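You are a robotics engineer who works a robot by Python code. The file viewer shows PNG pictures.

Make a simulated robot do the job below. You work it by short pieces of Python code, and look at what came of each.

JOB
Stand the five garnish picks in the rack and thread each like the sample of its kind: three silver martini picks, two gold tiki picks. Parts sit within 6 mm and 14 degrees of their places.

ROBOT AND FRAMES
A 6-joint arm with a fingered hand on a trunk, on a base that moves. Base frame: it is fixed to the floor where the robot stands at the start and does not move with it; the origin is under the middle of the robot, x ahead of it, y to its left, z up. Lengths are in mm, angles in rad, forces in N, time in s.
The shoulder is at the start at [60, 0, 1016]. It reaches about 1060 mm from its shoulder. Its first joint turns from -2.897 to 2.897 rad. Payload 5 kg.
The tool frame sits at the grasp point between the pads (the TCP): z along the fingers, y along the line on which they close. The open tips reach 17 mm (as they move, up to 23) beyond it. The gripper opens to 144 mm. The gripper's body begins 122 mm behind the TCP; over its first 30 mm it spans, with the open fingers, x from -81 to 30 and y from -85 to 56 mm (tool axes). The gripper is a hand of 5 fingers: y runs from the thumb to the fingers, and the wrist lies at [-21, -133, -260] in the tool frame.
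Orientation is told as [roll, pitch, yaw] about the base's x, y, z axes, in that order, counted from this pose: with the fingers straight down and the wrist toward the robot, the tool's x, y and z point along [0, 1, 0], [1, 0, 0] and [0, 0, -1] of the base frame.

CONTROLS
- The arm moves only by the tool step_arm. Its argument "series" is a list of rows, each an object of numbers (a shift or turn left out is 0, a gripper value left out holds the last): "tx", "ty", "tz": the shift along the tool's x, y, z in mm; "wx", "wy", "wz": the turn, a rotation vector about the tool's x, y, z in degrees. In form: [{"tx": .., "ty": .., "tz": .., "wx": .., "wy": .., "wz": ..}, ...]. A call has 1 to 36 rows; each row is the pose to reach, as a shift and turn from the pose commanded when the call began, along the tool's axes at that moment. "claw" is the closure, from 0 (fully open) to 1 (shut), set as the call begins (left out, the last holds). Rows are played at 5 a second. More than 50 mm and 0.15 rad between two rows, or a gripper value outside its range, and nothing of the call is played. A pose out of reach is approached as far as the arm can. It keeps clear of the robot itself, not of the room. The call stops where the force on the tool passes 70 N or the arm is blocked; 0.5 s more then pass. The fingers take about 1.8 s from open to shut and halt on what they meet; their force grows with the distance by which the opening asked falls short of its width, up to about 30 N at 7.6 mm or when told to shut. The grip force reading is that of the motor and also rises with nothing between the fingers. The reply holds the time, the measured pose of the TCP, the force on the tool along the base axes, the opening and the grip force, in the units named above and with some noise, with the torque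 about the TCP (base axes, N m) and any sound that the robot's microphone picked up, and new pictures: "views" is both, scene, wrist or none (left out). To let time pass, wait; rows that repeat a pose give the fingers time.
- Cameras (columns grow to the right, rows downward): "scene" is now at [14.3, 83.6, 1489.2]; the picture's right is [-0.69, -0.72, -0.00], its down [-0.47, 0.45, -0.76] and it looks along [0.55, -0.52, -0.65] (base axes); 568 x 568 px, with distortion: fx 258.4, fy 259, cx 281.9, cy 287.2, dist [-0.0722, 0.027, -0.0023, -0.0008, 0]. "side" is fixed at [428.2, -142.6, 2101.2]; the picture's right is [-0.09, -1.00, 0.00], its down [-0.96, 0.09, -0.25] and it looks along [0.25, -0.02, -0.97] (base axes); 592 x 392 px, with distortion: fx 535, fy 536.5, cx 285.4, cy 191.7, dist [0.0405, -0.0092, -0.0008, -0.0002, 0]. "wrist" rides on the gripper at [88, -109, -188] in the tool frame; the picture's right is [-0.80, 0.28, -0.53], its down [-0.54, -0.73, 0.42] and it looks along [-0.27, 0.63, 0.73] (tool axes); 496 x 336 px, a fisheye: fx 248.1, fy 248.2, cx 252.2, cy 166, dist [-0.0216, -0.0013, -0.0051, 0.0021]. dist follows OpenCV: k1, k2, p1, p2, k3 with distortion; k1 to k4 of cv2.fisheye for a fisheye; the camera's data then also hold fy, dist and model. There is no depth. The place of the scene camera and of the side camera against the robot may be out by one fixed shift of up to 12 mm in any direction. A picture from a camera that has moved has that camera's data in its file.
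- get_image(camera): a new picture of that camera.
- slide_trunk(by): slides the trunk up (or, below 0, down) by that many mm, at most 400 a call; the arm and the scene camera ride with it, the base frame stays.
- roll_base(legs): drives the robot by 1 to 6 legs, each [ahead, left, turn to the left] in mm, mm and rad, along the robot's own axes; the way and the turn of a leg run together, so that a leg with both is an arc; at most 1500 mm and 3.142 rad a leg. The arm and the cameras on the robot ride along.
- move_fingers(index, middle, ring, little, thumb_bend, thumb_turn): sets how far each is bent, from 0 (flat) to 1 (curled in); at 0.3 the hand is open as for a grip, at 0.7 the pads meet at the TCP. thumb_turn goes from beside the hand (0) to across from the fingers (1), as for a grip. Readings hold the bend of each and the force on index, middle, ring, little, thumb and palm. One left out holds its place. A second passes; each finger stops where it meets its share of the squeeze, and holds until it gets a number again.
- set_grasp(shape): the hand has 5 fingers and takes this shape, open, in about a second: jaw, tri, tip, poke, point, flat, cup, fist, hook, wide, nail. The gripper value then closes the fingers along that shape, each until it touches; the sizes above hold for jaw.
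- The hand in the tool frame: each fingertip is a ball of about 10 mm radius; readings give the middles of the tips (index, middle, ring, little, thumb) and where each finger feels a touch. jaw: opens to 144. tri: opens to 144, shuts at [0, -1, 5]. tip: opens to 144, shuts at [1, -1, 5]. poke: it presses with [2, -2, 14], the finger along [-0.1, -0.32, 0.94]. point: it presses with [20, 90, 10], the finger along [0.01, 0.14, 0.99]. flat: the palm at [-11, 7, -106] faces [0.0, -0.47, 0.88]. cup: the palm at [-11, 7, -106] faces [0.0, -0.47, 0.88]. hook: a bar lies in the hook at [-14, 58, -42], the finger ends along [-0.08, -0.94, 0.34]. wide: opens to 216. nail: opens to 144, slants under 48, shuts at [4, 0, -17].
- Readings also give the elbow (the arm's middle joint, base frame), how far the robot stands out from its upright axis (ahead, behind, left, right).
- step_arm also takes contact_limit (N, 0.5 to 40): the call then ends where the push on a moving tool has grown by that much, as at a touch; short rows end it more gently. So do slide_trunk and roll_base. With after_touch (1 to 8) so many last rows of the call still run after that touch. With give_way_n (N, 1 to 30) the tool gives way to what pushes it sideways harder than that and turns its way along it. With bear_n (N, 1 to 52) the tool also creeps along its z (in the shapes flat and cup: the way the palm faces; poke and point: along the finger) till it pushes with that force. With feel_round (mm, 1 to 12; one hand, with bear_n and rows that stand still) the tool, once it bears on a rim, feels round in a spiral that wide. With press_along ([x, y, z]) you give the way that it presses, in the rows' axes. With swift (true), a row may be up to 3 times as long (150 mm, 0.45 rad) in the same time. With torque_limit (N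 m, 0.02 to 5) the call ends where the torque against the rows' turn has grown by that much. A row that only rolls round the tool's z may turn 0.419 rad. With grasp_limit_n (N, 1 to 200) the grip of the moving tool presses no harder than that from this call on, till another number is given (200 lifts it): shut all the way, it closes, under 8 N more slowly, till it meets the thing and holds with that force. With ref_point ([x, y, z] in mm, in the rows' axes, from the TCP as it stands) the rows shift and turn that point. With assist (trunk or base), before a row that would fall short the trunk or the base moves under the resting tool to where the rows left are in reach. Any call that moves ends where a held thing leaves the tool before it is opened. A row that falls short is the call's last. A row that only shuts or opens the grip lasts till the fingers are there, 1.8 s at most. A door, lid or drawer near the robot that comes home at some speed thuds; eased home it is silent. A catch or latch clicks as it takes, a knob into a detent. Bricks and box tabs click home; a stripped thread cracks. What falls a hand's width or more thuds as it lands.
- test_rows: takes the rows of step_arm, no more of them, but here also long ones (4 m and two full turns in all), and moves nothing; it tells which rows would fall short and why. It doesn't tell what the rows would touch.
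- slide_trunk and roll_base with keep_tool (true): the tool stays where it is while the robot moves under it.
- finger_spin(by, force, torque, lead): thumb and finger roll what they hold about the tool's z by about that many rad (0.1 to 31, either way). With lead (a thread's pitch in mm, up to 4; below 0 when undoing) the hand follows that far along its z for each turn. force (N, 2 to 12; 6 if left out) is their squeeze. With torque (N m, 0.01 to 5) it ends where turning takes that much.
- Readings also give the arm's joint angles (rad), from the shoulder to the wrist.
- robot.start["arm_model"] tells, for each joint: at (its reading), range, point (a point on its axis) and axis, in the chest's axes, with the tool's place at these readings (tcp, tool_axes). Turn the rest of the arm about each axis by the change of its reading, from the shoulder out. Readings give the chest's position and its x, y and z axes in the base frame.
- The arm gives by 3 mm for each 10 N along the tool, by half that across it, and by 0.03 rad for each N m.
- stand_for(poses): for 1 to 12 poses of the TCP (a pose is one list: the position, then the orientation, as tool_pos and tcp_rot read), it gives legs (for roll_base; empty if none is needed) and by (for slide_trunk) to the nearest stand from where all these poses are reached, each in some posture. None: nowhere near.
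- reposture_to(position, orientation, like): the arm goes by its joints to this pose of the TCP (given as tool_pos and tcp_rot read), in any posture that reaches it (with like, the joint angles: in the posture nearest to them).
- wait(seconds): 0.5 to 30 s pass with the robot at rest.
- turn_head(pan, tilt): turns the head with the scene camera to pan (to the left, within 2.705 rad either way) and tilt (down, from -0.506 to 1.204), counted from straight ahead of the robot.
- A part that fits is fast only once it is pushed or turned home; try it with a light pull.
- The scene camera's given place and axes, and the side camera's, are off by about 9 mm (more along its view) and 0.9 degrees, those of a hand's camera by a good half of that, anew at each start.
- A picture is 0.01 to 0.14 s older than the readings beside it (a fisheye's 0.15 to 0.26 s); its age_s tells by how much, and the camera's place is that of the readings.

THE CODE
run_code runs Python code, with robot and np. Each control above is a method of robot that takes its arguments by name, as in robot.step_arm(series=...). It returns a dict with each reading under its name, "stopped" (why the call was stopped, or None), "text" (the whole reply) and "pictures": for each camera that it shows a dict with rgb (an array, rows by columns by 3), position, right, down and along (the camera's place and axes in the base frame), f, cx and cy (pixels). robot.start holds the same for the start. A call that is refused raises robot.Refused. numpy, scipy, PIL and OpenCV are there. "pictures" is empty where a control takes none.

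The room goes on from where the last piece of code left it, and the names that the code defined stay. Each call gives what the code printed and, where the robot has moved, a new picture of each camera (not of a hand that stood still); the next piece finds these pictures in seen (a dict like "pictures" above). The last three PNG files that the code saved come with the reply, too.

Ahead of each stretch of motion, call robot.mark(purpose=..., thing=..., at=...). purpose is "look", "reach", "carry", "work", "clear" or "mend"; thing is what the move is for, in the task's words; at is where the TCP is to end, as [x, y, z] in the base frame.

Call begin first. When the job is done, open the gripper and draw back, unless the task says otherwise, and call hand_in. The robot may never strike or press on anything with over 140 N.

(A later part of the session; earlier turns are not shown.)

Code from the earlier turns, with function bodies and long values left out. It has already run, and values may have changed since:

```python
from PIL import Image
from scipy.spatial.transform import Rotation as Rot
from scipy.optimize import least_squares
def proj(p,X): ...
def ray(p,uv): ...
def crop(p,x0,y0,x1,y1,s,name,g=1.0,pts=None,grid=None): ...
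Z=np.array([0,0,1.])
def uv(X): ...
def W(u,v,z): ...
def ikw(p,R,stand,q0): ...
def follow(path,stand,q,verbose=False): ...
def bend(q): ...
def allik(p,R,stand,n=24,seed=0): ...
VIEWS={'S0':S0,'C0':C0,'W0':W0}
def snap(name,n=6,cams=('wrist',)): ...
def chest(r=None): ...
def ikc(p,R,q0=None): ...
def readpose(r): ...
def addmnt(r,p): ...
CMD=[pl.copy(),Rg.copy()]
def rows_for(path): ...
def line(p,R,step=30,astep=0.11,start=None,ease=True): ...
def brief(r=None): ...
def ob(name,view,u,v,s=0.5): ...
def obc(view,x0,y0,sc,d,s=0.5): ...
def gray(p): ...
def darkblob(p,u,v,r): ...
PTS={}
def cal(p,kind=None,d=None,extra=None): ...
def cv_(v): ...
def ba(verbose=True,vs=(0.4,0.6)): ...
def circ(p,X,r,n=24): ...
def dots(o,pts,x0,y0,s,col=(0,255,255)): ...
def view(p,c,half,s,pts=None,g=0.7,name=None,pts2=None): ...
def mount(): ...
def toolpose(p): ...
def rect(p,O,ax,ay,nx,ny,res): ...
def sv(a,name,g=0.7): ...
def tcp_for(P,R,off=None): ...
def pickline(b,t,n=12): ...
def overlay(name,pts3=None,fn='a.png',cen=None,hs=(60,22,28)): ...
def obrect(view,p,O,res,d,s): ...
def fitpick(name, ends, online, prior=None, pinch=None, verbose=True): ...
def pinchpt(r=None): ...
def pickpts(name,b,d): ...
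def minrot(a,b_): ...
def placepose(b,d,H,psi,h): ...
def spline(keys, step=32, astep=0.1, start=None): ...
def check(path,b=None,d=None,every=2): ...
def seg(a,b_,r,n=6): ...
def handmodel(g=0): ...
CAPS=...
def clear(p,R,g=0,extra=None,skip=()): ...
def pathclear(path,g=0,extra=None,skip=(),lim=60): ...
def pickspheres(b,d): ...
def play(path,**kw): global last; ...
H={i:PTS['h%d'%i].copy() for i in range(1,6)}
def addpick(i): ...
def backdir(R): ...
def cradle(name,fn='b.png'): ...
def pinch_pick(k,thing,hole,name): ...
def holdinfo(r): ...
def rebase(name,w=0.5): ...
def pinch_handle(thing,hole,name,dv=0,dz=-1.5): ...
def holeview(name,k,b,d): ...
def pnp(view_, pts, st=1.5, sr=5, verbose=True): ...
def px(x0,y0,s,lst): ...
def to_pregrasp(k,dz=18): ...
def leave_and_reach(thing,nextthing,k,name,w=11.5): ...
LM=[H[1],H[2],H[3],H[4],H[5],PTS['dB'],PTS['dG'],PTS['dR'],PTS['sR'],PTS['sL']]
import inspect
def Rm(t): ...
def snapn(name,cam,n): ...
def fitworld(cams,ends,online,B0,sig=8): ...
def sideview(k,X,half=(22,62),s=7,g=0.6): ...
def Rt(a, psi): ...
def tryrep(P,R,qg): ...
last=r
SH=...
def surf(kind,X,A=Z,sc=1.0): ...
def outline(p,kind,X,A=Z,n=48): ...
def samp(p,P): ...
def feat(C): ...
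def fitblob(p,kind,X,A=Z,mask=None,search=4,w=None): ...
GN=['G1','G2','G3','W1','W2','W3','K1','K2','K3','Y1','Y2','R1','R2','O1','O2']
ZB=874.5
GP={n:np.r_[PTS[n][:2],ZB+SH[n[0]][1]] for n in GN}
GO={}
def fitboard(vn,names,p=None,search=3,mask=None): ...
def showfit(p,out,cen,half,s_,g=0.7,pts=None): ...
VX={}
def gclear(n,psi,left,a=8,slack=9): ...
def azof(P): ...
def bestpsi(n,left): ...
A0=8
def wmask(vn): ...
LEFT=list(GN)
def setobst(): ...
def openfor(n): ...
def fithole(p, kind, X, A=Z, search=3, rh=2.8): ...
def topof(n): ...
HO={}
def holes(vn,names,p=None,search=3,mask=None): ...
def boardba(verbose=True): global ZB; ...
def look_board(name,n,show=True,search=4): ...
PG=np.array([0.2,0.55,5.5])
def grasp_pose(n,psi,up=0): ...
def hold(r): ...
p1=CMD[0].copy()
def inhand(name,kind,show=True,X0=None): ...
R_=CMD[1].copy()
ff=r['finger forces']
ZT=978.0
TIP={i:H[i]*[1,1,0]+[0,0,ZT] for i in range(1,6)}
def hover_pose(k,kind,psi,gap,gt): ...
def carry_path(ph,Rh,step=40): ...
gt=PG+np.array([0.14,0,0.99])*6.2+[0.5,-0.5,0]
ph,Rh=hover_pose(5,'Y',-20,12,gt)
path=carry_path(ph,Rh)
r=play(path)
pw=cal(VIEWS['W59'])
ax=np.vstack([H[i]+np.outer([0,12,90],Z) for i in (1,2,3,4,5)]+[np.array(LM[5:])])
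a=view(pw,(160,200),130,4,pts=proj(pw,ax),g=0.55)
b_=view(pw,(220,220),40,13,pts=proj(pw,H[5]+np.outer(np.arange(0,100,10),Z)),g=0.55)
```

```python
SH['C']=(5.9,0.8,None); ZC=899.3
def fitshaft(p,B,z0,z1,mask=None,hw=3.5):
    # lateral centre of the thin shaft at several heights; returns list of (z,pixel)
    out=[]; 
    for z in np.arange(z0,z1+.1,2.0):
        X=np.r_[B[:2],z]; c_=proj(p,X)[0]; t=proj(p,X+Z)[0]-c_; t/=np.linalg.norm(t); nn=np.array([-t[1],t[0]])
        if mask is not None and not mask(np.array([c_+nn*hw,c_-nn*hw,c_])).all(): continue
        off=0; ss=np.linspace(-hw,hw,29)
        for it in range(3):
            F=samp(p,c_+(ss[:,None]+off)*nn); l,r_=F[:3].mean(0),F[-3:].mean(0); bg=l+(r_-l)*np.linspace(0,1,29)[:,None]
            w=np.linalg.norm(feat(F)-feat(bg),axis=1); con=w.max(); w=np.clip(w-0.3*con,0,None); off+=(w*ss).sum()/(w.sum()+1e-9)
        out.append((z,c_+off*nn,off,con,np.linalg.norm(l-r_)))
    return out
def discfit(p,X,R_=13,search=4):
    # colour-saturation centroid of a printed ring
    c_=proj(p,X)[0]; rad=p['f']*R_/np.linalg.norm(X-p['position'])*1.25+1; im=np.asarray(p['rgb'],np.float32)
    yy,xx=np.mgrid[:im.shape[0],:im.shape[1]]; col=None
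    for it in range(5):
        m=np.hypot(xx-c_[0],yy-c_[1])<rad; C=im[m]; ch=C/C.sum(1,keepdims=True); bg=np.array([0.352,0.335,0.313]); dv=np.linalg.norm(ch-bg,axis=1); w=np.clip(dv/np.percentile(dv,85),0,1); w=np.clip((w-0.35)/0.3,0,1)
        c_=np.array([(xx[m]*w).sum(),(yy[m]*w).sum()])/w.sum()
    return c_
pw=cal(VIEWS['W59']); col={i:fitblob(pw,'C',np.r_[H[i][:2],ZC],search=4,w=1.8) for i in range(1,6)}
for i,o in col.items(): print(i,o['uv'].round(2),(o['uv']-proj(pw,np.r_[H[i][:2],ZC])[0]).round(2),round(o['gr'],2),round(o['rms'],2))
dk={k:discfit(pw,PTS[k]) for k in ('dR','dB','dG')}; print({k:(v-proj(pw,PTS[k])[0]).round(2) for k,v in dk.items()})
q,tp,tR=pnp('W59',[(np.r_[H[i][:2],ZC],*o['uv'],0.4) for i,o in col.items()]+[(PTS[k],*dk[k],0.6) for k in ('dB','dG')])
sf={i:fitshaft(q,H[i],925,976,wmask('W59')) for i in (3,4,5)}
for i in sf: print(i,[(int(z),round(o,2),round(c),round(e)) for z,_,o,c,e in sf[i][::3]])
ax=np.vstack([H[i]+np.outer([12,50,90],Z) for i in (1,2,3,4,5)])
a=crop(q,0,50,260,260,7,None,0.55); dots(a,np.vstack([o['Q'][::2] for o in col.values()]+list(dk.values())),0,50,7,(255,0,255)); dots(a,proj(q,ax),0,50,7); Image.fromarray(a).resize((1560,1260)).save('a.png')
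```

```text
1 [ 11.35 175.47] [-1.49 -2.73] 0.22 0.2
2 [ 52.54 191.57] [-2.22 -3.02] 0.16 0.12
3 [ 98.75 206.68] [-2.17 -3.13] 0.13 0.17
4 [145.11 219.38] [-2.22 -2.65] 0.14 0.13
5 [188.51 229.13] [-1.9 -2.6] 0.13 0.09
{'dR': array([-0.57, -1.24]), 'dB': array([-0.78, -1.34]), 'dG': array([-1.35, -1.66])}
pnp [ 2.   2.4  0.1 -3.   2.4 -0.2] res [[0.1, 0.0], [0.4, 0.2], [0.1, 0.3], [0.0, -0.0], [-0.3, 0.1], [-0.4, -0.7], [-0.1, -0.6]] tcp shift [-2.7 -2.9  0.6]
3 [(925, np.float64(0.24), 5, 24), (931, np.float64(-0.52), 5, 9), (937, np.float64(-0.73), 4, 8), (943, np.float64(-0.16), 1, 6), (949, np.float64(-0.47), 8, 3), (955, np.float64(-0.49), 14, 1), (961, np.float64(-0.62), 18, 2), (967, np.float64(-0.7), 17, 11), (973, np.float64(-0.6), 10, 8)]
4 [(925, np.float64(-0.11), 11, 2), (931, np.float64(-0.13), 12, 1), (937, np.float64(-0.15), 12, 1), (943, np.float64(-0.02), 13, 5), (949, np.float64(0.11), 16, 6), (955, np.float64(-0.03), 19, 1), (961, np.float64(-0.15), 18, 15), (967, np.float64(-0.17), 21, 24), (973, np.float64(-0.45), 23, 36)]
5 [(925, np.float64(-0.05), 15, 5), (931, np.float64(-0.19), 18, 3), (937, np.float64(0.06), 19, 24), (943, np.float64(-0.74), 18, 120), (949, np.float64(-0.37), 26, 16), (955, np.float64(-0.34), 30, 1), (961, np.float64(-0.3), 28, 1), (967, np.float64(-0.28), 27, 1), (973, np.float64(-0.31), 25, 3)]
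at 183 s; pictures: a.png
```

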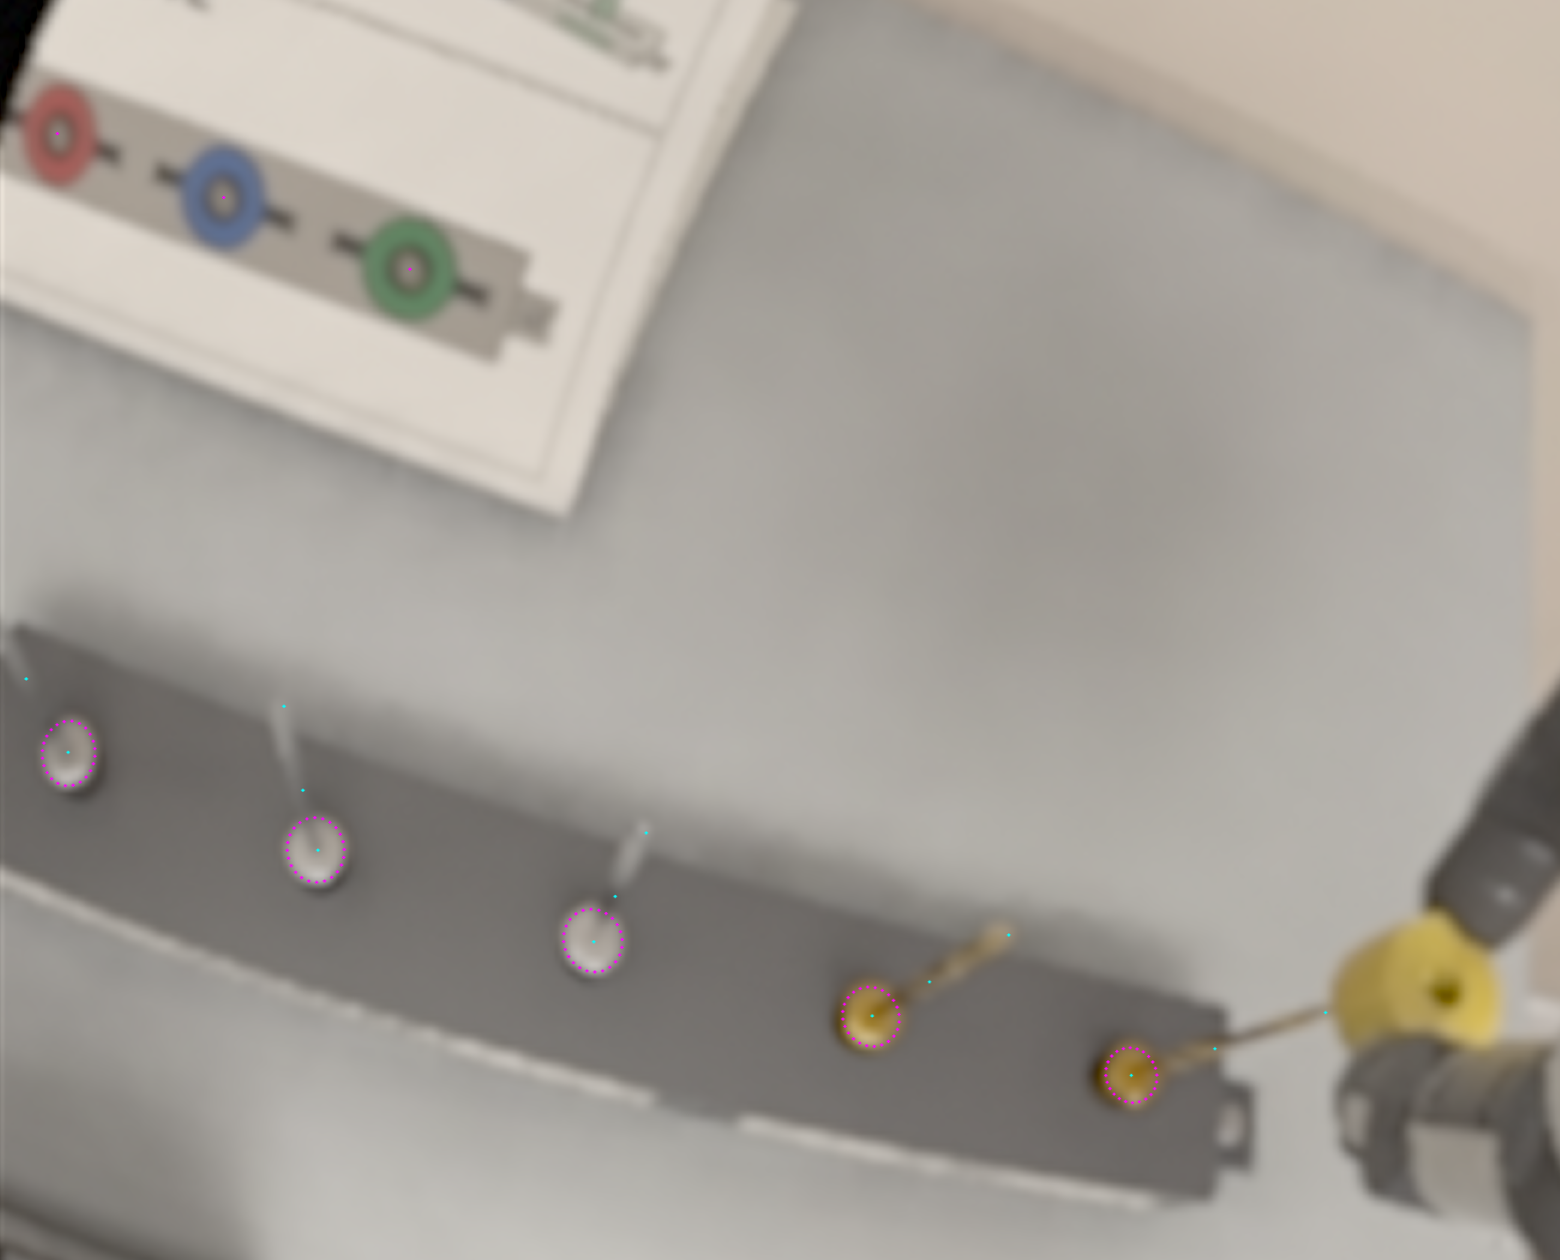

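```python
def top_in_tool(vn,px_,ymid=None,h=None):
    p=cal(VIEWS[vn]); tp,tR=toolpose(VIEWS[vn]); o=tR.T@(p['position']-tp); dr=tR.T@ray(p,px_)[0]; up=tR.T@Z
    ft=np.array(VIEWS[vn]['read']['fingertips']); pg=(ft[0]+ft[4])/2+[0,1.0,0]
    t=((pg[1] if ymid is None else ymid)-o[1])/dr[1] if h is None else ((pg-o)@up+h)/(dr@up)
    T=o+t*dr; return T,(T-pg)@up,pg
for vn,pp_ in (('W58',(241.33,215.22)),('W59',(240.96,215.57))):
    for kw in ({},{'h':3.0},{'h':2.0},{'h':4.0}):
        T,h_,pg=top_in_tool(vn,pp_,**kw); print(vn,kw,'top',T.round(1),'above pinch',round(h_,1),'pinch',pg.round(1), 'top-tip',uv(tp+tR@T-TIP[5])[0].round(1) if vn=='W59' else '')
# the earlier view at the board with the piece between the open fingers
q56,tp56,tR56,_=look_board('56','Y2',show=False); o56=fithole(q56,'Y',GP['Y2']); print(o56['uv'],proj(q56,topof('Y2')),tR56.T@(topof('Y2')-tp56))
pc=cal(VIEWS['C59']); T,_,_=top_in_tool('W59',(240.96,215.57),h=3.0); Xg=tp+tR@T-[0,0,9.2]
ax=np.vstack([H[i]+np.outer([12,50,90],Z) for i in (3,4,5)])
view(pc,proj(pc,Xg)[0]+[-10,15],30,15,pts=proj(pc,ax),pts2=outline(pc,'Y',Xg)[0][::2],name='a.png');
```

```text
W58 {} top [ 0.4 -0.   2.6] above pinch 2.7 pinch [ 0.7 -0.1  5.2] top-tip 
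W58 {'h': 3.0} top [ 0.5 -0.3  2.2] above pinch 3.0 pinch [ 0.7 -0.1  5.2] top-tip 
W58 {'h': 2.0} top [0.1 0.3 3.3] above pinch 2.0 pinch [ 0.7 -0.1  5.2] top-tip 
W58 {'h': 4.0} top [ 1.  -0.9  1.2] above pinch 4.0 pinch [ 0.7 -0.1  5.2] top-tip 
W59 {} top [ 0.4 -0.2  3.2] above pinch 1.9 pinch [ 0.6 -0.2  5. ] top-tip [-2.4 -2.5 31.5]
W59 {'h': 3.0} top [ 0.9 -0.9  2. ] above pinch 3.0 pinch [ 0.6 -0.2  5. ] top-tip [-2.8 -1.6 32.7]
W59 {'h': 2.0} top [ 0.4 -0.3  3.1] above pinch 2.0 pinch [ 0.6 -0.2  5. ] top-tip [-2.5 -2.4 31.7]
W59 {'h': 4.0} top [ 1.3 -1.5  0.9] above pinch 4.0 pinch [ 0.6 -0.2  5. ] top-tip [-3.2 -0.9 33.7]
n 12 res rms 0.25 target None | tcp-cmd: pnp [ 198.7  751.7 -121.2] cam [ 198.9  753.  -122.5] enc [-0.9 -0.6 -0.5] | in tool [1.9 2.5 8.8]
[243.3  212.75] [[243.52 211.99]] [ 0.63  2.53 -0.35]
at 183 s; pictures: a.png
```

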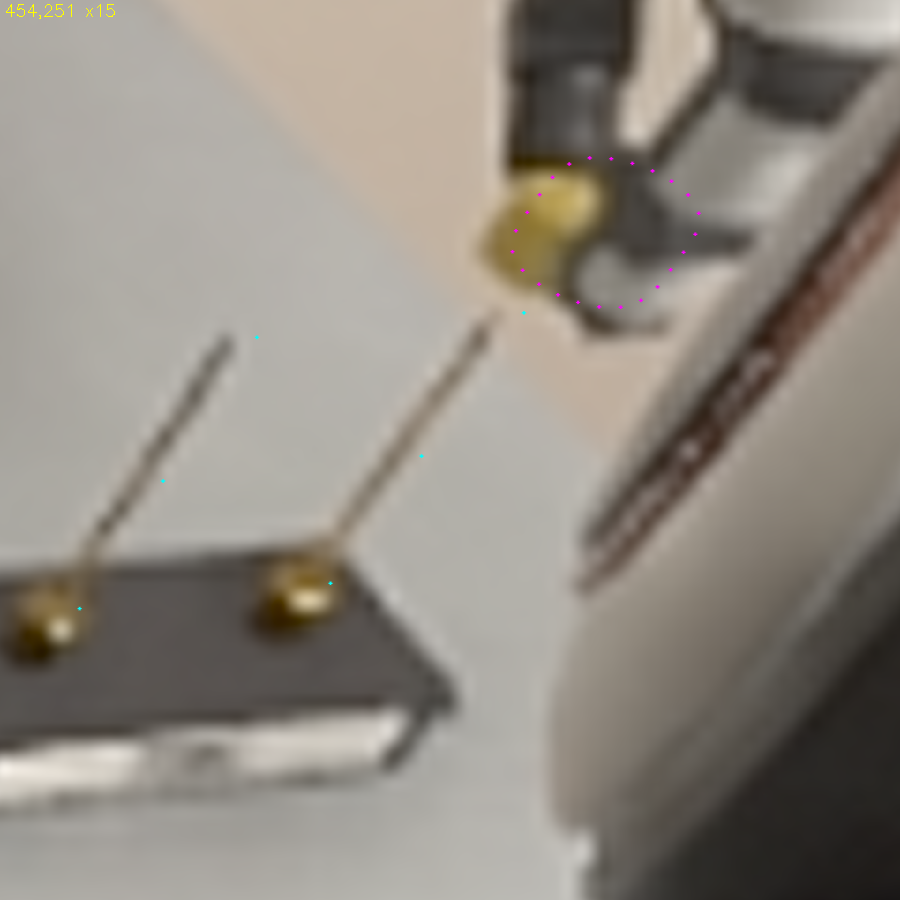

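```python
BARE=[1,2,3,4,5]; LOAD={i:[] for i in range(1,6)}
DK={k:PTS[k].copy() for k in ('dR','dB','dG')}
for k in DK:   # make the discs agree with the collars as seen from here
    r_=ray(q,dk[k])[0]; DK[k]=q['position']+r_*((DK[k]-q['position'])@r_)
def inimg(p,X,m=8):
    c_=proj(p,X)[0]; return m<c_[0]<496-m and m<c_[1]<336-m and np.hypot(c_[0]-252,c_[1]-166)<262
def look_rack(name,k,kind,h0,show=True,extra=()):
    vn='W'+name; p=cal(VIEWS[vn]); mk=wmask(vn); q=p
    for it in range(2):
        pts=list(extra); nm=['x']*len(pts)
        for i in BARE:
            X=np.r_[H[i][:2],ZC]
            if inimg(q,X) and mk(proj(q,X)).all():
                o=fitblob(q,'C',X,search=4 if it==0 else 0.5,w=1.8,mask=mk)
                if o['rms']<0.35 and abs(o['gr'])<0.7: pts.append((X,*o['uv'],0.35)); nm.append(i)
        for d_,X in DK.items():
            if inimg(q,X,12) and mk(proj(q,X)+12*np.array([[1,0],[0,1],[0,0]])).all(): pts.append((X,*discfit(q,X),0.4)); nm.append(d_)
        q,tp,tR=pnp(vn,pts,st=2.0,sr=4,verbose=False)
    res={a:(np.array(b_[1:3])-proj(q,b_[0])[0]).round(1).tolist() for a,b_ in zip(nm,pts)}
    o=inhand(name,kind,show=False); T1,h1,pg=top_in_tool(vn,o['uv']); T,h_,_=top_in_tool(vn,o['uv'],h=(h0+h1)/2)
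    Xt=tp+tR@T; Xg=Xt-[0,0,SH[kind][1]]; Qo=outline(q,kind,Xg)[0]; from matplotlib.path import Path as MPth
    cg=Qo.mean(0); rg=np.linalg.norm(Qo-cg,axis=1).max()+1
    z0=912+sum(2*SH[x][1] for x in LOAD[k])+(18 if LOAD[k] else 12)
    sf=fitshaft(q,H[k],z0,974,lambda Q:mk(Q)&(np.linalg.norm(Q-cg,axis=1)>rg)); g_=[x for x in sf if x[3]>6 and x[4]<0.6*x[3]+3]
    lat=np.zeros(3)
    if len(g_)>=2:
        off=np.median([x[2] for x in g_[-6:]]); X=np.r_[H[k][:2],g_[-1][0]]; c_=proj(q,X)[0]; t=proj(q,X+Z)[0]-c_; t/=np.linalg.norm(t)
        e=np.cross(X-q['position'],Z); e/=np.linalg.norm(e); lat=e*off/((proj(q,X+e)[0]-c_)@np.array([-t[1],t[0]]))
    dX=Xt-TIP[k]-lat; vd=(TIP[k]-q['position'])*[1,1,0]; vd/=np.linalg.norm(vd); t0,_=toolpose(VIEWS[vn]); rp,_=readpose(last)
    print('res',res,'| tcp-cmd pnp',uv(tp-CMD[0])[0].round(1),'cam',uv(t0-CMD[0])[0].round(1),'enc',uv(rp-CMD[0])[0].round(1))
    print('top above pinch',round(h1,1),'prior',round(h0,1),'T',T.round(1),'shaft n',len(g_),'lat',uv(lat)[0].round(1),'| hole-tip',uv(dX)[0][:2].round(1),'along',round(dX@vd,1),'gap',round(dX[2]-2*SH[kind][1],1))
    if show:
        ax=H[k]+lat+np.outer(np.arange(10,100,10),Z); gx=np.array([Xt,Xt-[0,0,2*SH[kind][1]]])
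        a=view(q,(proj(q,H[k])[0]+o['uv'])/2,45,7,pts=proj(q,ax),pts2=np.vstack([Qo[::2],proj(q,gx)]),g=0.6); Image.fromarray(a).save('a.png')
    return dX*[1,1,0],dX[2]-2*SH[kind][1],q,tp,tR
import sys
src_ok=True
try: import matplotlib
except Exception: src_ok=False
print('mpl',src_ok)
```

```text
mpl False
at 183 s; pictures: none, as the robot has not moved
```

```python
src=inspect.getsource(look_rack).replace('; from matplotlib.path import Path as MPth','')
import linecache
def redefine(src,tag=[0]):
    tag[0]+=1; fn='<def%d>'%tag[0]; linecache.cache[fn]=(len(src),None,src.splitlines(True),fn); exec(compile(src,fn,'exec'),globals())
redefine(src)
dX,gap,q,tp,tR=look_rack('59',5,'Y',3.0,show=False)
assert np.linalg.norm(dX)<5 and 10<gap<16
p0=CMD[0].copy(); R_=CMD[1].copy(); dz=np.array([0,0,-(gap-3.5)])
r=play([(p0-dX*0.7+dz*0.35,R_),(p0-dX+dz*0.8,R_),(p0-dX+dz,R_)]); brief(r); hold(r)
snap('60',6); dX,gap,q,tp,tR=look_rack('60',5,'Y',3.0)
```

```text
hole px [240.96 215.57] pred [242.86 215.06] con 0.65
res {1: [0.1, 0.1], 2: [-0.3, -0.1], 3: [-0.0, -0.3], 4: [-0.0, 0.1], 5: [0.2, -0.1], 'dB': [0.0, 0.1], 'dG': [0.0, 0.1]} | tcp-cmd pnp [-2.1 -2.9  1.2] cam [0.5 0.3 1.2] enc [-0.9 -0.6 -0.5]
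top above pinch 1.9 prior 3.0 T [ 0.6 -0.6  2.6] shaft n 18 lat [ 0.2  0.1 -0. ] | hole-tip [-2.8 -2.4] along 0.9 gap 13.1
t 183.9 uvz [ 731.1 -185.4 1001.4] cmd [ 733.8 -185.1 1001.3] F [0.0, 0.6, 0.0] w 19.2 gf 2.6 ff [2.8, 0.0, 0.0, 0.0, 2.8, 0.1] idx [1.0, 18.6, 6.0] thb [0.3, -21.1, 4.1] stop None
sep 39.8 ff 2.8 2.8 touch-centre [[0.3, -7.7, -0.1], [-0.6, 9.5, 2.6]]
hole px [240.97 215.59] pred [242.85 215.07] con 0.64
res {1: [0.1, 0.2], 2: [-0.3, -0.2], 3: [-0.0, -0.3], 4: [-0.0, 0.1], 5: [0.1, -0.1], 'dB': [0.1, 0.2], 'dG': [0.1, 0.2]} | tcp-cmd pnp [-1.4 -1.3  1.4] cam [-0.1  0.7 -0.9] enc [-2.6 -0.3  0.1]
top above pinch 1.8 prior 3.0 T [ 0.6 -0.6  2.6] shaft n 12 lat [ 0.2  0.1 -0. ] | hole-tip [0.7 1.6] along -1.2 gap 3.6
at 184 s; pictures: scene, wrist, side, a.png
```

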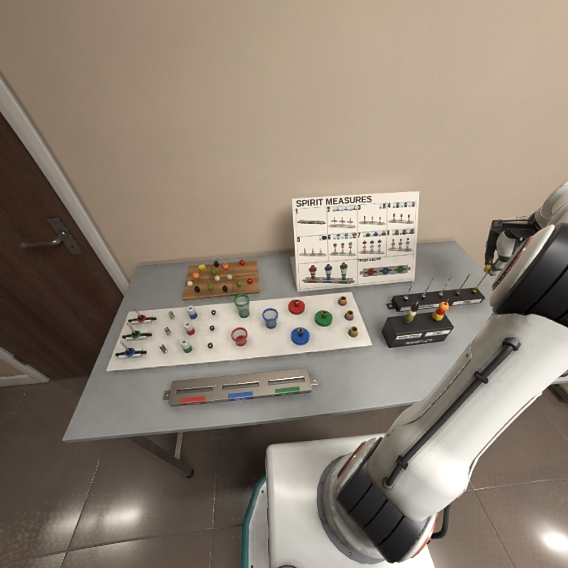

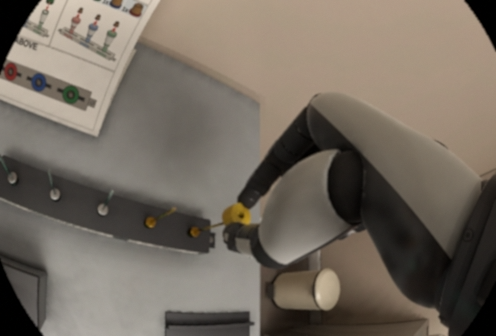

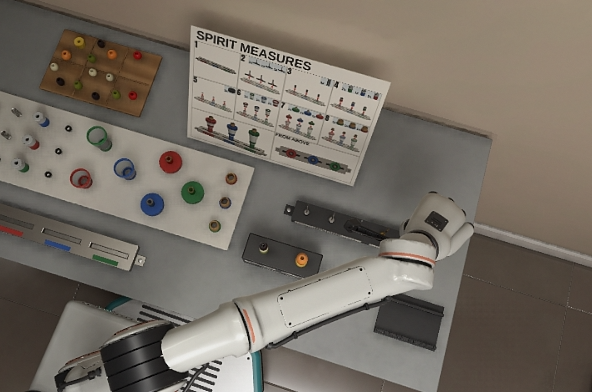

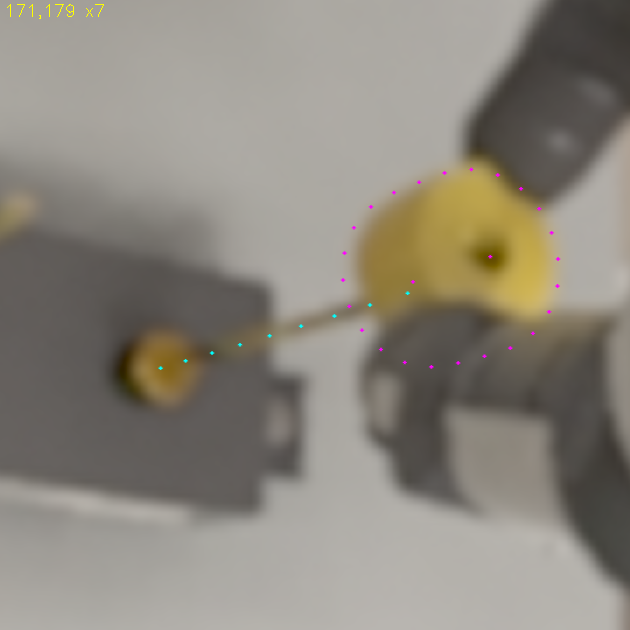

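```python
robot.mark(purpose='carry',thing='first pineapple piece',at=[float(x) for x in CMD[0]-dX-[0,0,55]])
p0=CMD[0].copy(); R_=CMD[1].copy(); c_=-0.85*dX
r=play([(p0+c_-[0,0,z],R_) for z in (0.5,2,5,9,14,19,24)],contact_limit=1.6); brief(r); hold(r)
snap('61',6); dX,gap,q,tp,tR=look_rack('61',5,'Y',3.0)
```

```text
t 185.7 uvz [ 731.8 -187.4  978.3] cmd [ 733.2 -186.5  977.3] F [0.2, -0.4, -0.6] w 19.2 gf 3.1 ff [2.8, 0.0, 0.0, 0.0, 2.8, 0.0] idx [1.0, 18.6, 6.0] thb [0.3, -21.1, 4.1] stop None
sep 39.8 ff 2.8 2.8 touch-centre [[0.6, -7.3, 0.8], [-0.7, 9.3, 1.7]]
hole px [240.75 215.5 ] pred [242.86 215.07] con 0.69
res {2: [-0.2, -0.1], 3: [-0.0, -0.3], 4: [0.1, 0.1], 5: [0.1, -0.1], 'dB': [0.1, 0.2], 'dG': [0.1, 0.3]} | tcp-cmd pnp [-3.  -0.8  3.9] cam [-1.8  0.4  1.6] enc [-1.4 -0.9  1. ]
top above pinch 1.7 prior 3.0 T [ 0.8 -0.6  2.6] shaft n 4 lat [ 0.1  0.1 -0. ] | hole-tip [-1.4  0.9] along -1.4 gap -17.9
at 186 s; pictures: scene, wrist, side, a.png
```

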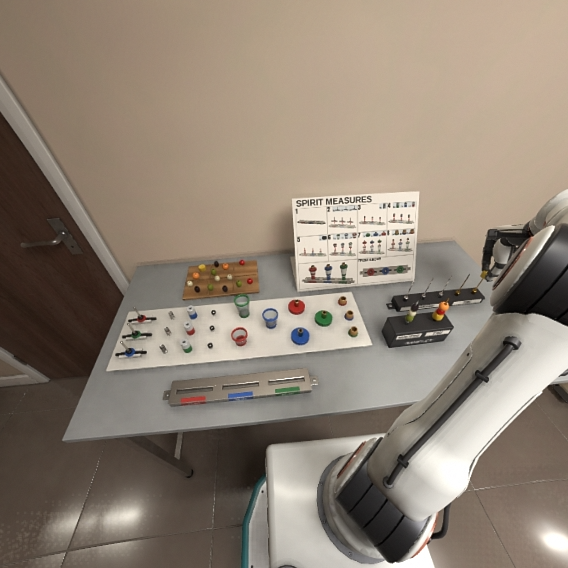

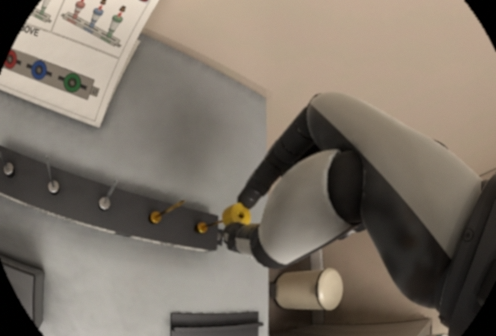

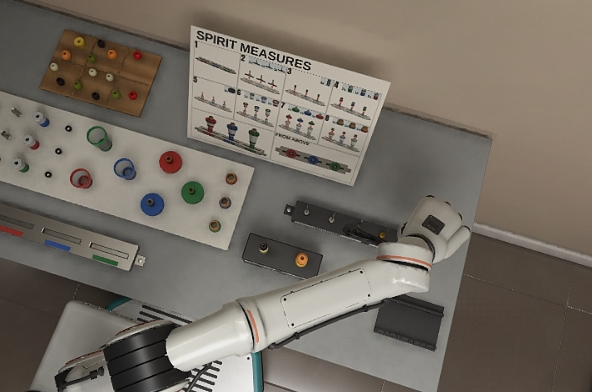

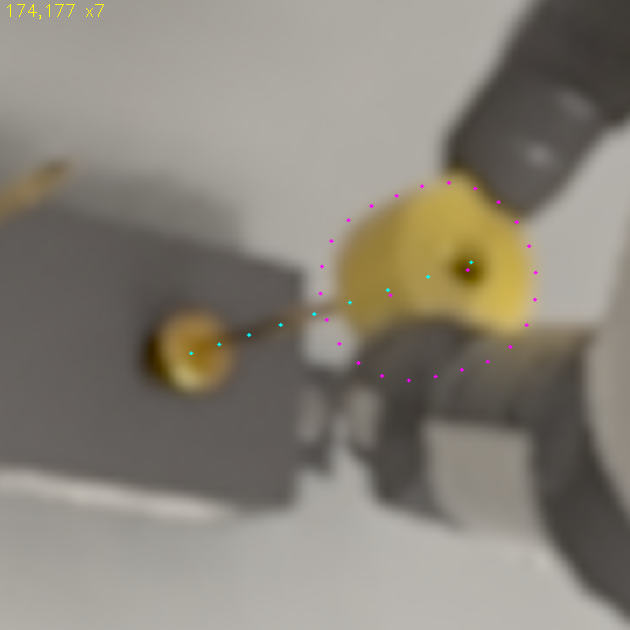

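```python
p0=CMD[0].copy(); R_=CMD[1].copy(); c_=-0.7*dX
r=play([(p0+c_*min(1,z/10)-[0,0,z],R_) for z in (4,9,14,19,24,29,33)],contact_limit=2.0); brief(r); hold(r)
snap('62',4)
if r['stopped'] is None:
    p0=CMD[0].copy()
    robot.mark(purpose='clear',thing='first pineapple piece',at=[float(x) for x in p0+[0,0,60]])
    r=play([(p0,R_)]*2,claw=1-29/144,grasp_limit_n=200); brief(r); hold(r)
    snap('63',4); snapn('63','scene',3)
ims=[]
for k in ('W62','W63'):
    p=cal(VIEWS[k]); ims.append(view(p,(235,218),40,7,pts=proj(p,H[5]+np.outer(np.arange(10,100,10),Z)),g=0.6))
pc=cal(VIEWS['C63']); ims.append(view(pc,proj(pc,H[5]+[0,0,40])[0],28,10))
Image.fromarray(np.hstack(ims)).save('a.png')
```

```text
t 187.5 uvz [ 732.5 -186.   945. ] cmd [ 734.1 -187.1  944.3] F [0.3, -0.2, -0.6] w 19.2 gf 3.0 ff [2.8, 0.0, 0.0, 0.0, 2.8, 0.0] idx [1.0, 18.6, 6.0] thb [0.3, -21.1, 4.1] stop None
sep 39.8 ff 2.8 2.8 touch-centre [[-0.6, -7.7, 0.3], [-0.8, 9.1, 2.3]]
t 189.2 uvz [ 732.5 -186.2  944.9] cmd [ 734.1 -187.1  944.3] F [-0.5, 0.9, -0.6] w 26.4 gf 0.0 ff [0.0, 0.0, 0.0, 0.0, 0.1, 0.0] idx [0.9, 24.1, 5.5] thb [-0.5, -24.9, 4.4] stop None
sep 49.0 ff 0.0 0.1 touch-centre None
at 189 s; pictures: scene, wrist, side, a.png
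```

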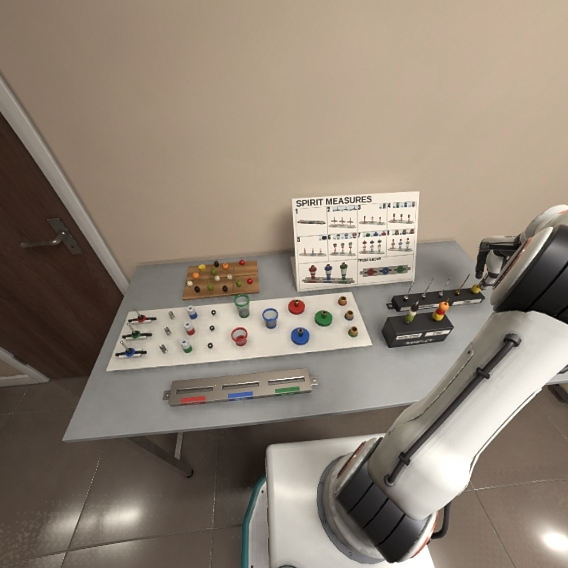

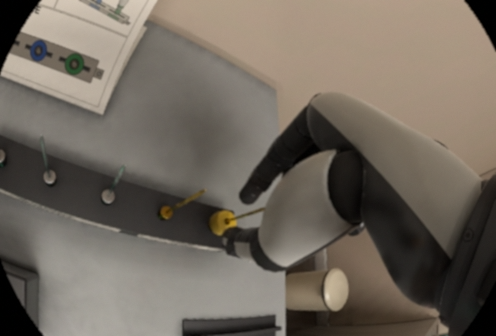

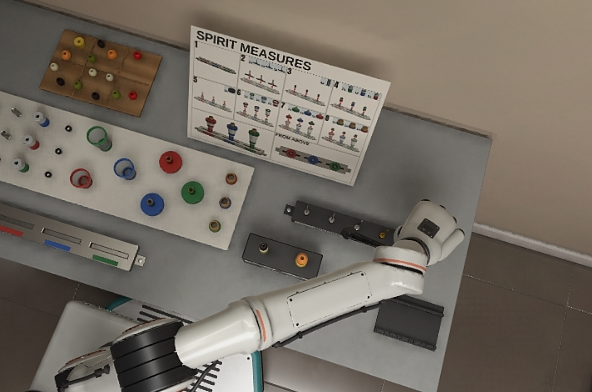

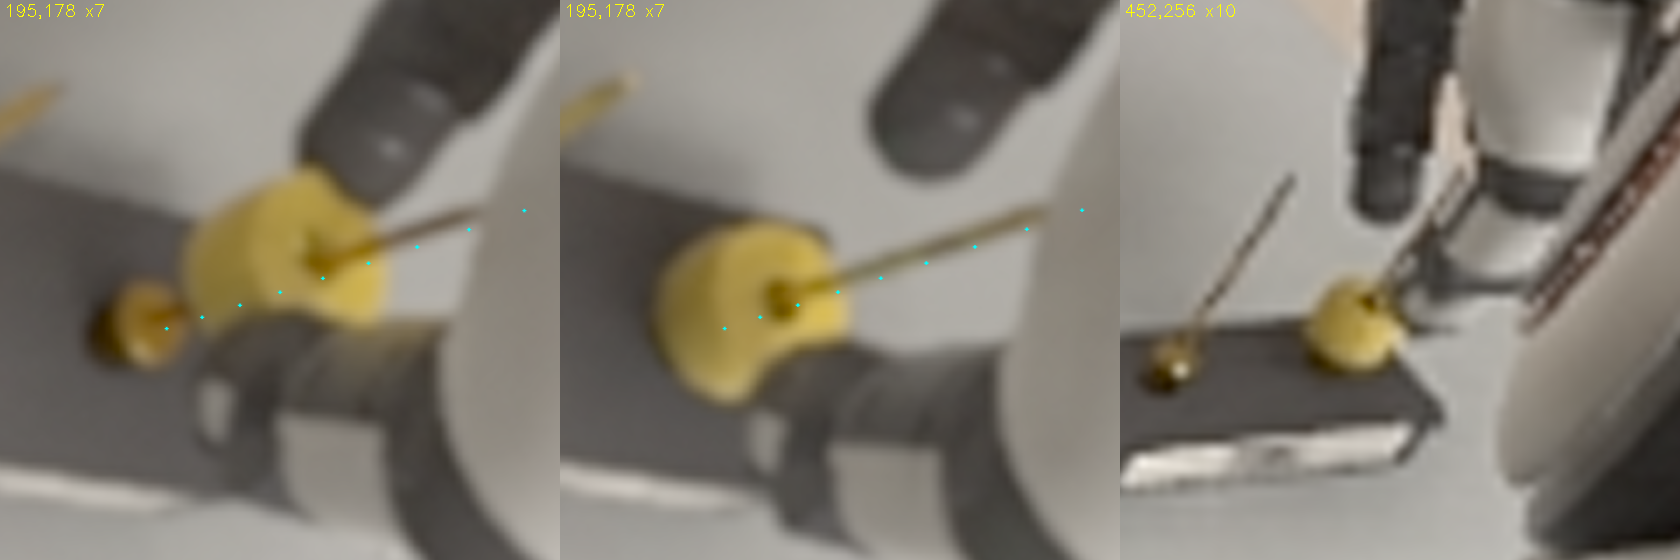

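```python
SH['Y']=(12.5,9.0,None)
def back_path(ph,Rh,step=41):
    p0,R0=CMD[0].copy(),CMD[1].copy(); Y=uv(p0)[0]; Ye=uv(ph)[0]; Ri=lambda t:R0@Rot.from_rotvec(t*Rot.from_matrix(R0.T@Rh).as_rotvec()).as_matrix()
    keys=[(W(Y[0],Y[1],1004),R0),(W(Y[0]+6,Y[1]+70,1030),Ri(0.04)),(W(795,400,1025),Ri(0.6)),(W(Ye[0]-0.1*(Ye[0]-790),Ye[1]-0.08*(Ye[1]-400),965),Ri(0.97)),(ph,Rh)]
    return spline(keys,step=step,astep=0.11)
def stack_top(k): return 900+sum(2*SH[x][1] for x in LOAD[k])
def threaded(k,kind):
    LOAD[k].append(kind)
    if k in BARE: BARE.remove(k)
    CAPS['stack%d'%k]=(np.r_[H[k][:2],905],np.r_[H[k][:2],stack_top(k)-9],12.5)
threaded(5,'Y')
def goto_board(n,psi,thing,name,dry=False):
    ph,Rh=grasp_pose(n,psi,34); path=back_path(ph,Rh); check(path); cl=pathclear(path[1:],15,lim=16)
    if dry: return path
    assert len(path)<=36 and min(v[0] for k,v in cl.items() if not k.startswith(('pick','stack')))>10
    k0=next(i for i,(p,_) in enumerate(path) if p[2]>1003)
    robot.mark(purpose='reach',thing=thing,at=[float(x) for x in grasp_pose(n,psi)[0]])
    r=play(path,claw=openfor(n),grasp_limit_n=200); brief(r)
    snap(name,5); return look_board(name,n)
def openfor(n): return 1-(2*SH[n[0]][0]+7)/144
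path=goto_board('R1',10,'first cherry','64',dry=True); print(np.array([uv(p)[0] for p,_ in path[:8]]).round(0))
src=inspect.getsource(look_board).replace("out=holes(vn,LEFT,q,1,mk); out=","out=holes(vn,LEFT,q,1,mk); out.update(holes(vn,[n],q,1.5)); out=")
redefine(src)
```

```text
rows 26 ik worst 0.0 margin [1.97 1.28 0.51 2.23 1.99 1.98]
clearance {'pick5': (8, 0)}
[[ 734. -187.  957.]
 [ 734. -187.  989.]
 [ 735. -180. 1014.]
 [ 738. -136. 1028.]
 [ 742.  -96. 1030.]
 [ 744.  -56. 1030.]
 [ 745.  -15. 1030.]
 [ 745.   27. 1030.]]
at 189 s; pictures: none, as the robot has not moved
```

```python
q,tp,tR,X=goto_board('R1',10,'first cherry','64')
```

```text
rows 26 ik worst 0.0 margin [1.97 1.28 0.51 2.23 1.99 1.98]
clearance {'pick5': (8, 0)}
t 195.6 uvz [977.6 573.2 922.8] cmd [978.7 574.1 923.3] F [0.6, 0.8, -0.5] w 26.4 gf 0.1 ff [0.1, 0.0, 0.0, 0.1, 0.0, 0.1] idx [0.9, 24.1, 5.5] thb [-0.5, -24.9, 4.4] stop None
n 14 res rms 0.31 target [-0.2, -0.1] | tcp-cmd: pnp [-0.  -1.7  1. ] cam [-0.3 -0.5 -1. ] enc [-1.1 -0.9 -0.5] | in tool [ 7.6  0.8 43.3]
at 196 s; pictures: scene, wrist, side, a.png
```

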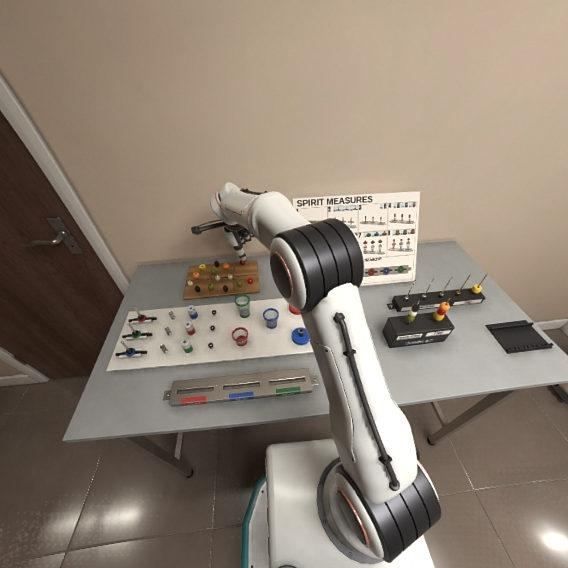

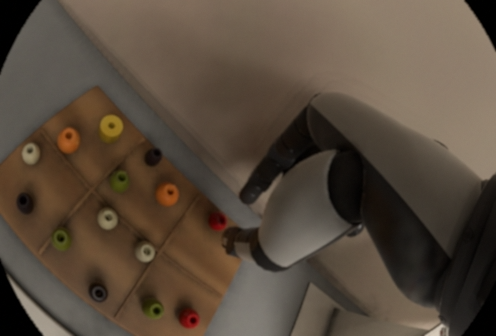

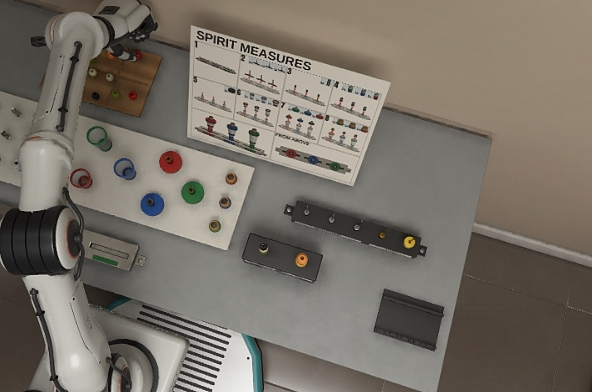

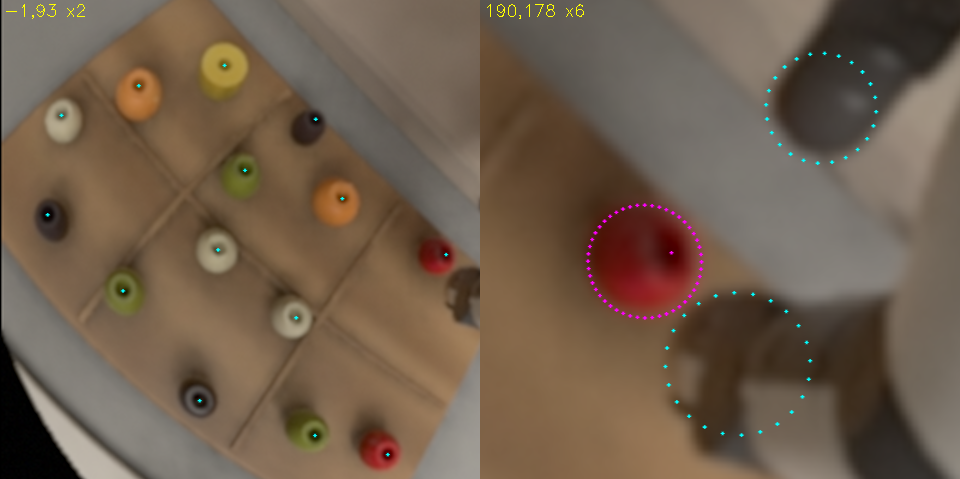

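```python
KN='GKWROY'; SH0=dict(SH)
def boardba(verbose=True):
    vs=sorted(set(k for k in GO if k not in HO or k[0]!='W')|set(HO)); global ZB
    def f(x):
        hh={k:x[31+i] for i,k in enumerate(KN)}
        P={n:np.r_[x[2*i:2*i+2],x[30]+hh[n[0]]] for i,n in enumerate(GN)}; res=[(x[31:37]-[SH0[k][1] for k in KN])/0.4]
        for j,v in enumerate(vs):
            ex=x[37+6*j:43+6*j]; p=cal(VIEWS[v],extra=ex)
            if v in GO and len(GO[v]) and not(v[0]=='W' and v in HO):
                ns=list(GO[v]); sg=np.array([0.3 if n[0]=='K' else 0.6 for n in ns])[:,None]
                res.append(((proj(p,np.array([P[n] for n in ns]))-np.array([GO[v][n]['uv'] for n in ns]))/sg).ravel())
            if v in HO:
                ns=[n for n in HO[v] if not(v[0]=='S' and n[0]=='K')]; sg=np.array([0.4 if v[0]=='S' or n[0]=='K' else 0.2 for n in ns])[:,None]
                res.append(((proj(p,np.array([P[n]+[0,0,hh[n[0]]] for n in ns]))-np.array([HO[v][n]['uv'] for n in ns]))/sg).ravel())
            res.append(ex/({'W':np.r_[[1.2]*3,[4]*3],'C':np.r_[[6]*3,[6]*3],'S':np.r_[[3]*3,[1.5]*3]}[v[0]]))
        return np.concatenate(res)
    x0=np.r_[np.concatenate([GP[n][:2] for n in GN]),ZB,[SH[k][1] for k in KN],np.concatenate([VX.get(v,np.zeros(6)) for v in vs])]
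    s_=least_squares(f,x0,loss='soft_l1',f_scale=1.5); x=s_.x; ZB=x[30]
    for i,k in enumerate(KN): SH[k]=(SH[k][0],x[31+i],None if SH[k][2] is None else max(SH[k][2],x[31+i]*1.1))
    for i,n in enumerate(GN): GP[n]=np.r_[x[2*i:2*i+2],ZB+SH[n[0]][1]]
    for j,v in enumerate(vs): VX[v]=x[37+6*j:43+6*j]
    if verbose: print('rms',np.sqrt(np.mean(s_.fun**2)).round(2),'ZB',round(ZB,1),'sd',np.sqrt(np.diag(np.linalg.inv(s_.jac.T@s_.jac)))[30].round(1),'h',x[31:37].round(1),{v:VX[v].round(1).tolist() for v in vs[-4:]})
boardba(); setobst()
LEFT.append('Y2'); _q,_tp,_tR,_=look_board('56','Y2',show=False); print('touch height of pinch',(_tp+_tR@PG)[2]-ZB); LEFT.remove('Y2')
q,tp,tR,X=look_board('64','R1',show=False)
```

```text
rms 0.59 ZB 871.1 sd 1.1 h [12.1 10.8  8.5  9.1 10.3  8.7] {'W55': [-0.4, -0.5, 0.4, 1.5, 0.4, -0.7], 'W56': [0.6, -0.2, -0.3, -0.0, 1.3, -0.8], 'W57': [-0.7, 0.8, 1.5, 0.1, -0.6, -0.5], 'W64': [0.9, -0.4, -0.9, 0.7, 2.7, -3.1]}
n 13 res rms 0.18 target [0.0, 0.6] | tcp-cmd: pnp [-48.8  -9.1 -34. ] cam [-48.8  -8.6 -34.9] enc [-1.1 -0.9 -0.5] | in tool [1.3 2.3 9.4]
touch height of pinch 12.766937748181817
n 14 res rms 0.19 target [-0.0, 0.1] | tcp-cmd: pnp [ 0.1 -1.   0.9] cam [-0.3 -0.5 -1. ] enc [-1.1 -0.9 -0.5] | in tool [ 7.7  0.7 43.3]
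at 196 s; pictures: none, as the robot has not moved
```

```python
PG=np.array([0.4,0.3,5.2])
def descend(n,tp,tR,X,hz,name):
    Pt=X.copy(); Pt[2]=ZB+hz; sh=Pt-tR@PG-tp; assert np.linalg.norm(sh[:2])<7 and -48<sh[2]<-20, sh
    p0=CMD[0].copy(); R_=CMD[1].copy(); lat=sh*[1,1,0]
    path=[(p0+lat*0.6+[0,0,-6],R_),(p0+lat+[0,0,sh[2]*0.5],R_),(p0+lat+[0,0,sh[2]+8],R_),(p0+lat+[0,0,sh[2]+3],R_),(p0+lat+[0,0,sh[2]+0.8],R_),(p0+lat+[0,0,sh[2]],R_)]
    r=play(path); brief(r)
    snap(name,5); q,tp,tR,X=look_board(name,n); e=(X-tp-tR@PG)*[1,1,0]; hz=(tp+tR@PG)[2]-ZB
    print('pinch above board',round(hz,1),'garnish-pinch uv',uv(e)[0][:2].round(1),'tool',(tR.T@e)[:2].round(1),'touch',r.get('touch'))
    return e,hz,tp,tR,X
e,hz,tp,tR,X=descend('R1',tp,tR,X,12.7,'65')
```

```text
t 197.0 uvz [978.8 576.  889.3] cmd [978.8 575.9 888.1] F [0.0, 0.3, 0.0] w 26.4 gf 0.0 ff [0.1, 0.1, 0.1, 0.0, 0.1, 0.0] idx [0.9, 24.1, 5.5] thb [-0.5, -24.9, 4.4] stop None
n 14 res rms 0.23 target [0.1, 0.1] | tcp-cmd: pnp [ 0.9 -1.2  1.9] cam [ 0.7 -0.6 -0.4] enc [0.  0.1 1.2] | in tool [ 1.3 -0.3  9.7]
pinch above board 13.7 garnish-pinch uv [-0.6  0.1] tool [ 0.2 -0.6] touch None
at 197 s; pictures: scene, wrist, side, a.png
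```

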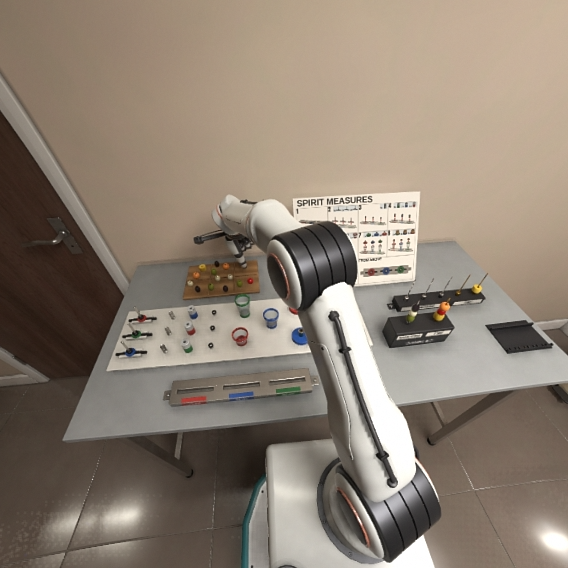

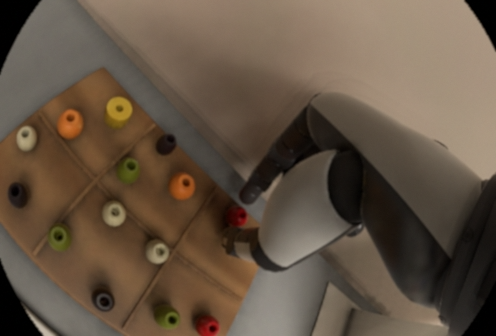

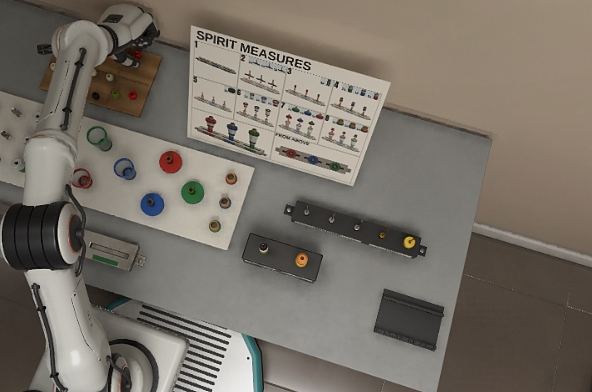

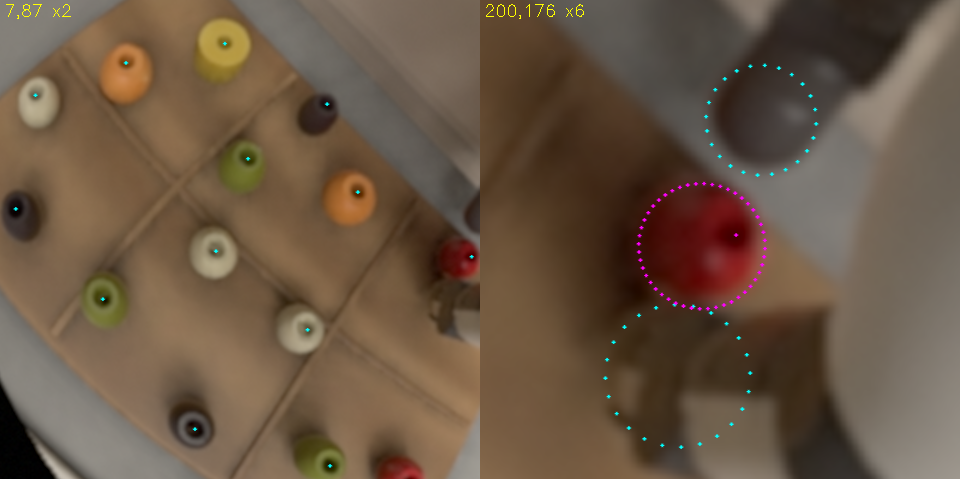

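```python
R_=CMD[1].copy(); pp=(CMD[0]+e*0.7-[0,0,2.2],R_)
r=play([pp]*2); brief(r); print(r.get('touch'))
r=play([pp],claw=1-12/144,grasp_limit_n=2.5); brief(r); hold(r); print(r.get('touch'))
snap('66',5); q,tp,tR,X=look_board('66','R1',show=False); print('pinch above board',round((tp+tR@PG)[2]-ZB,1)); o=inhand('66','R',show=False)
ff=r['finger forces']
if min(ff[0],ff[4])>0.8:
    robot.mark(purpose='carry',thing='first cherry',at=[float(x) for x in H[5]+[0,0,60]])
    p1=CMD[0].copy(); r=play([(p1+[0,0,z],R_) for z in (2,4,6)]); brief(r); hold(r)
    snap('67',5); o=inhand('67','R')
```

```text
t 197.5 uvz [980. 575. 888.] cmd [978.4 576.  885.9] F [-0.4, 0.8, 3.1] w 26.7 gf 0.1 ff [0.0, 0.0, 0.0, 0.1, 2.9, 0.0] idx [0.9, 24.1, 5.5] thb [-0.5, -24.9, 4.4] stop None
[None, None, None, None, [5.3, -30.1, 17.5]]
t 198.6 uvz [980.6 575.  888.3] cmd [978.4 576.  885.9] F [-0.4, 0.3, 3.5] w 10.2 gf 1.3 ff [4.1, 0.1, 0.1, 0.0, 4.1, 0.1] idx [0.9, 16.1, 6.0] thb [0.2, -19.5, 4.7] stop None
sep 35.6 ff 4.1 4.1 touch-centre [[1.3, -4.9, 4.7], [1.9, 3.3, 5.5]]
[[2.2, 11.2, 10.7], None, None, None, [2.1, -16.2, 10.2]]
n 14 res rms 0.27 target [0.4, 0.2] | tcp-cmd: pnp [ 1.8 -1.   3. ] cam [ 1.1 -0.3  1.6] enc [ 2.2 -1.   2.4] | in tool [ 0.6 -0.7  8.7]
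pinch above board 12.6
hole px [243.55 215.52] pred [242.98 215.48] con 0.51
t 199.7 uvz [978.5 574.8 893.9] cmd [978.4 576.  891.9] F [0.6, 0.4, -0.9] w 10.9 gf 0.4 ff [2.2, 0.1, 0.0, 0.0, 2.2, 0.0] idx [0.9, 16.1, 6.0] thb [0.6, -20.9, 5.1] stop None
sep 37.0 ff 2.2 2.2 touch-centre [[0.5, -8.8, 1.8], [0.2, 9.6, 2.2]]
hole px [242.74 215.93] pred [242.46 216.05] con 0.56
at 200 s; pictures: scene, wrist, side, a.png
```

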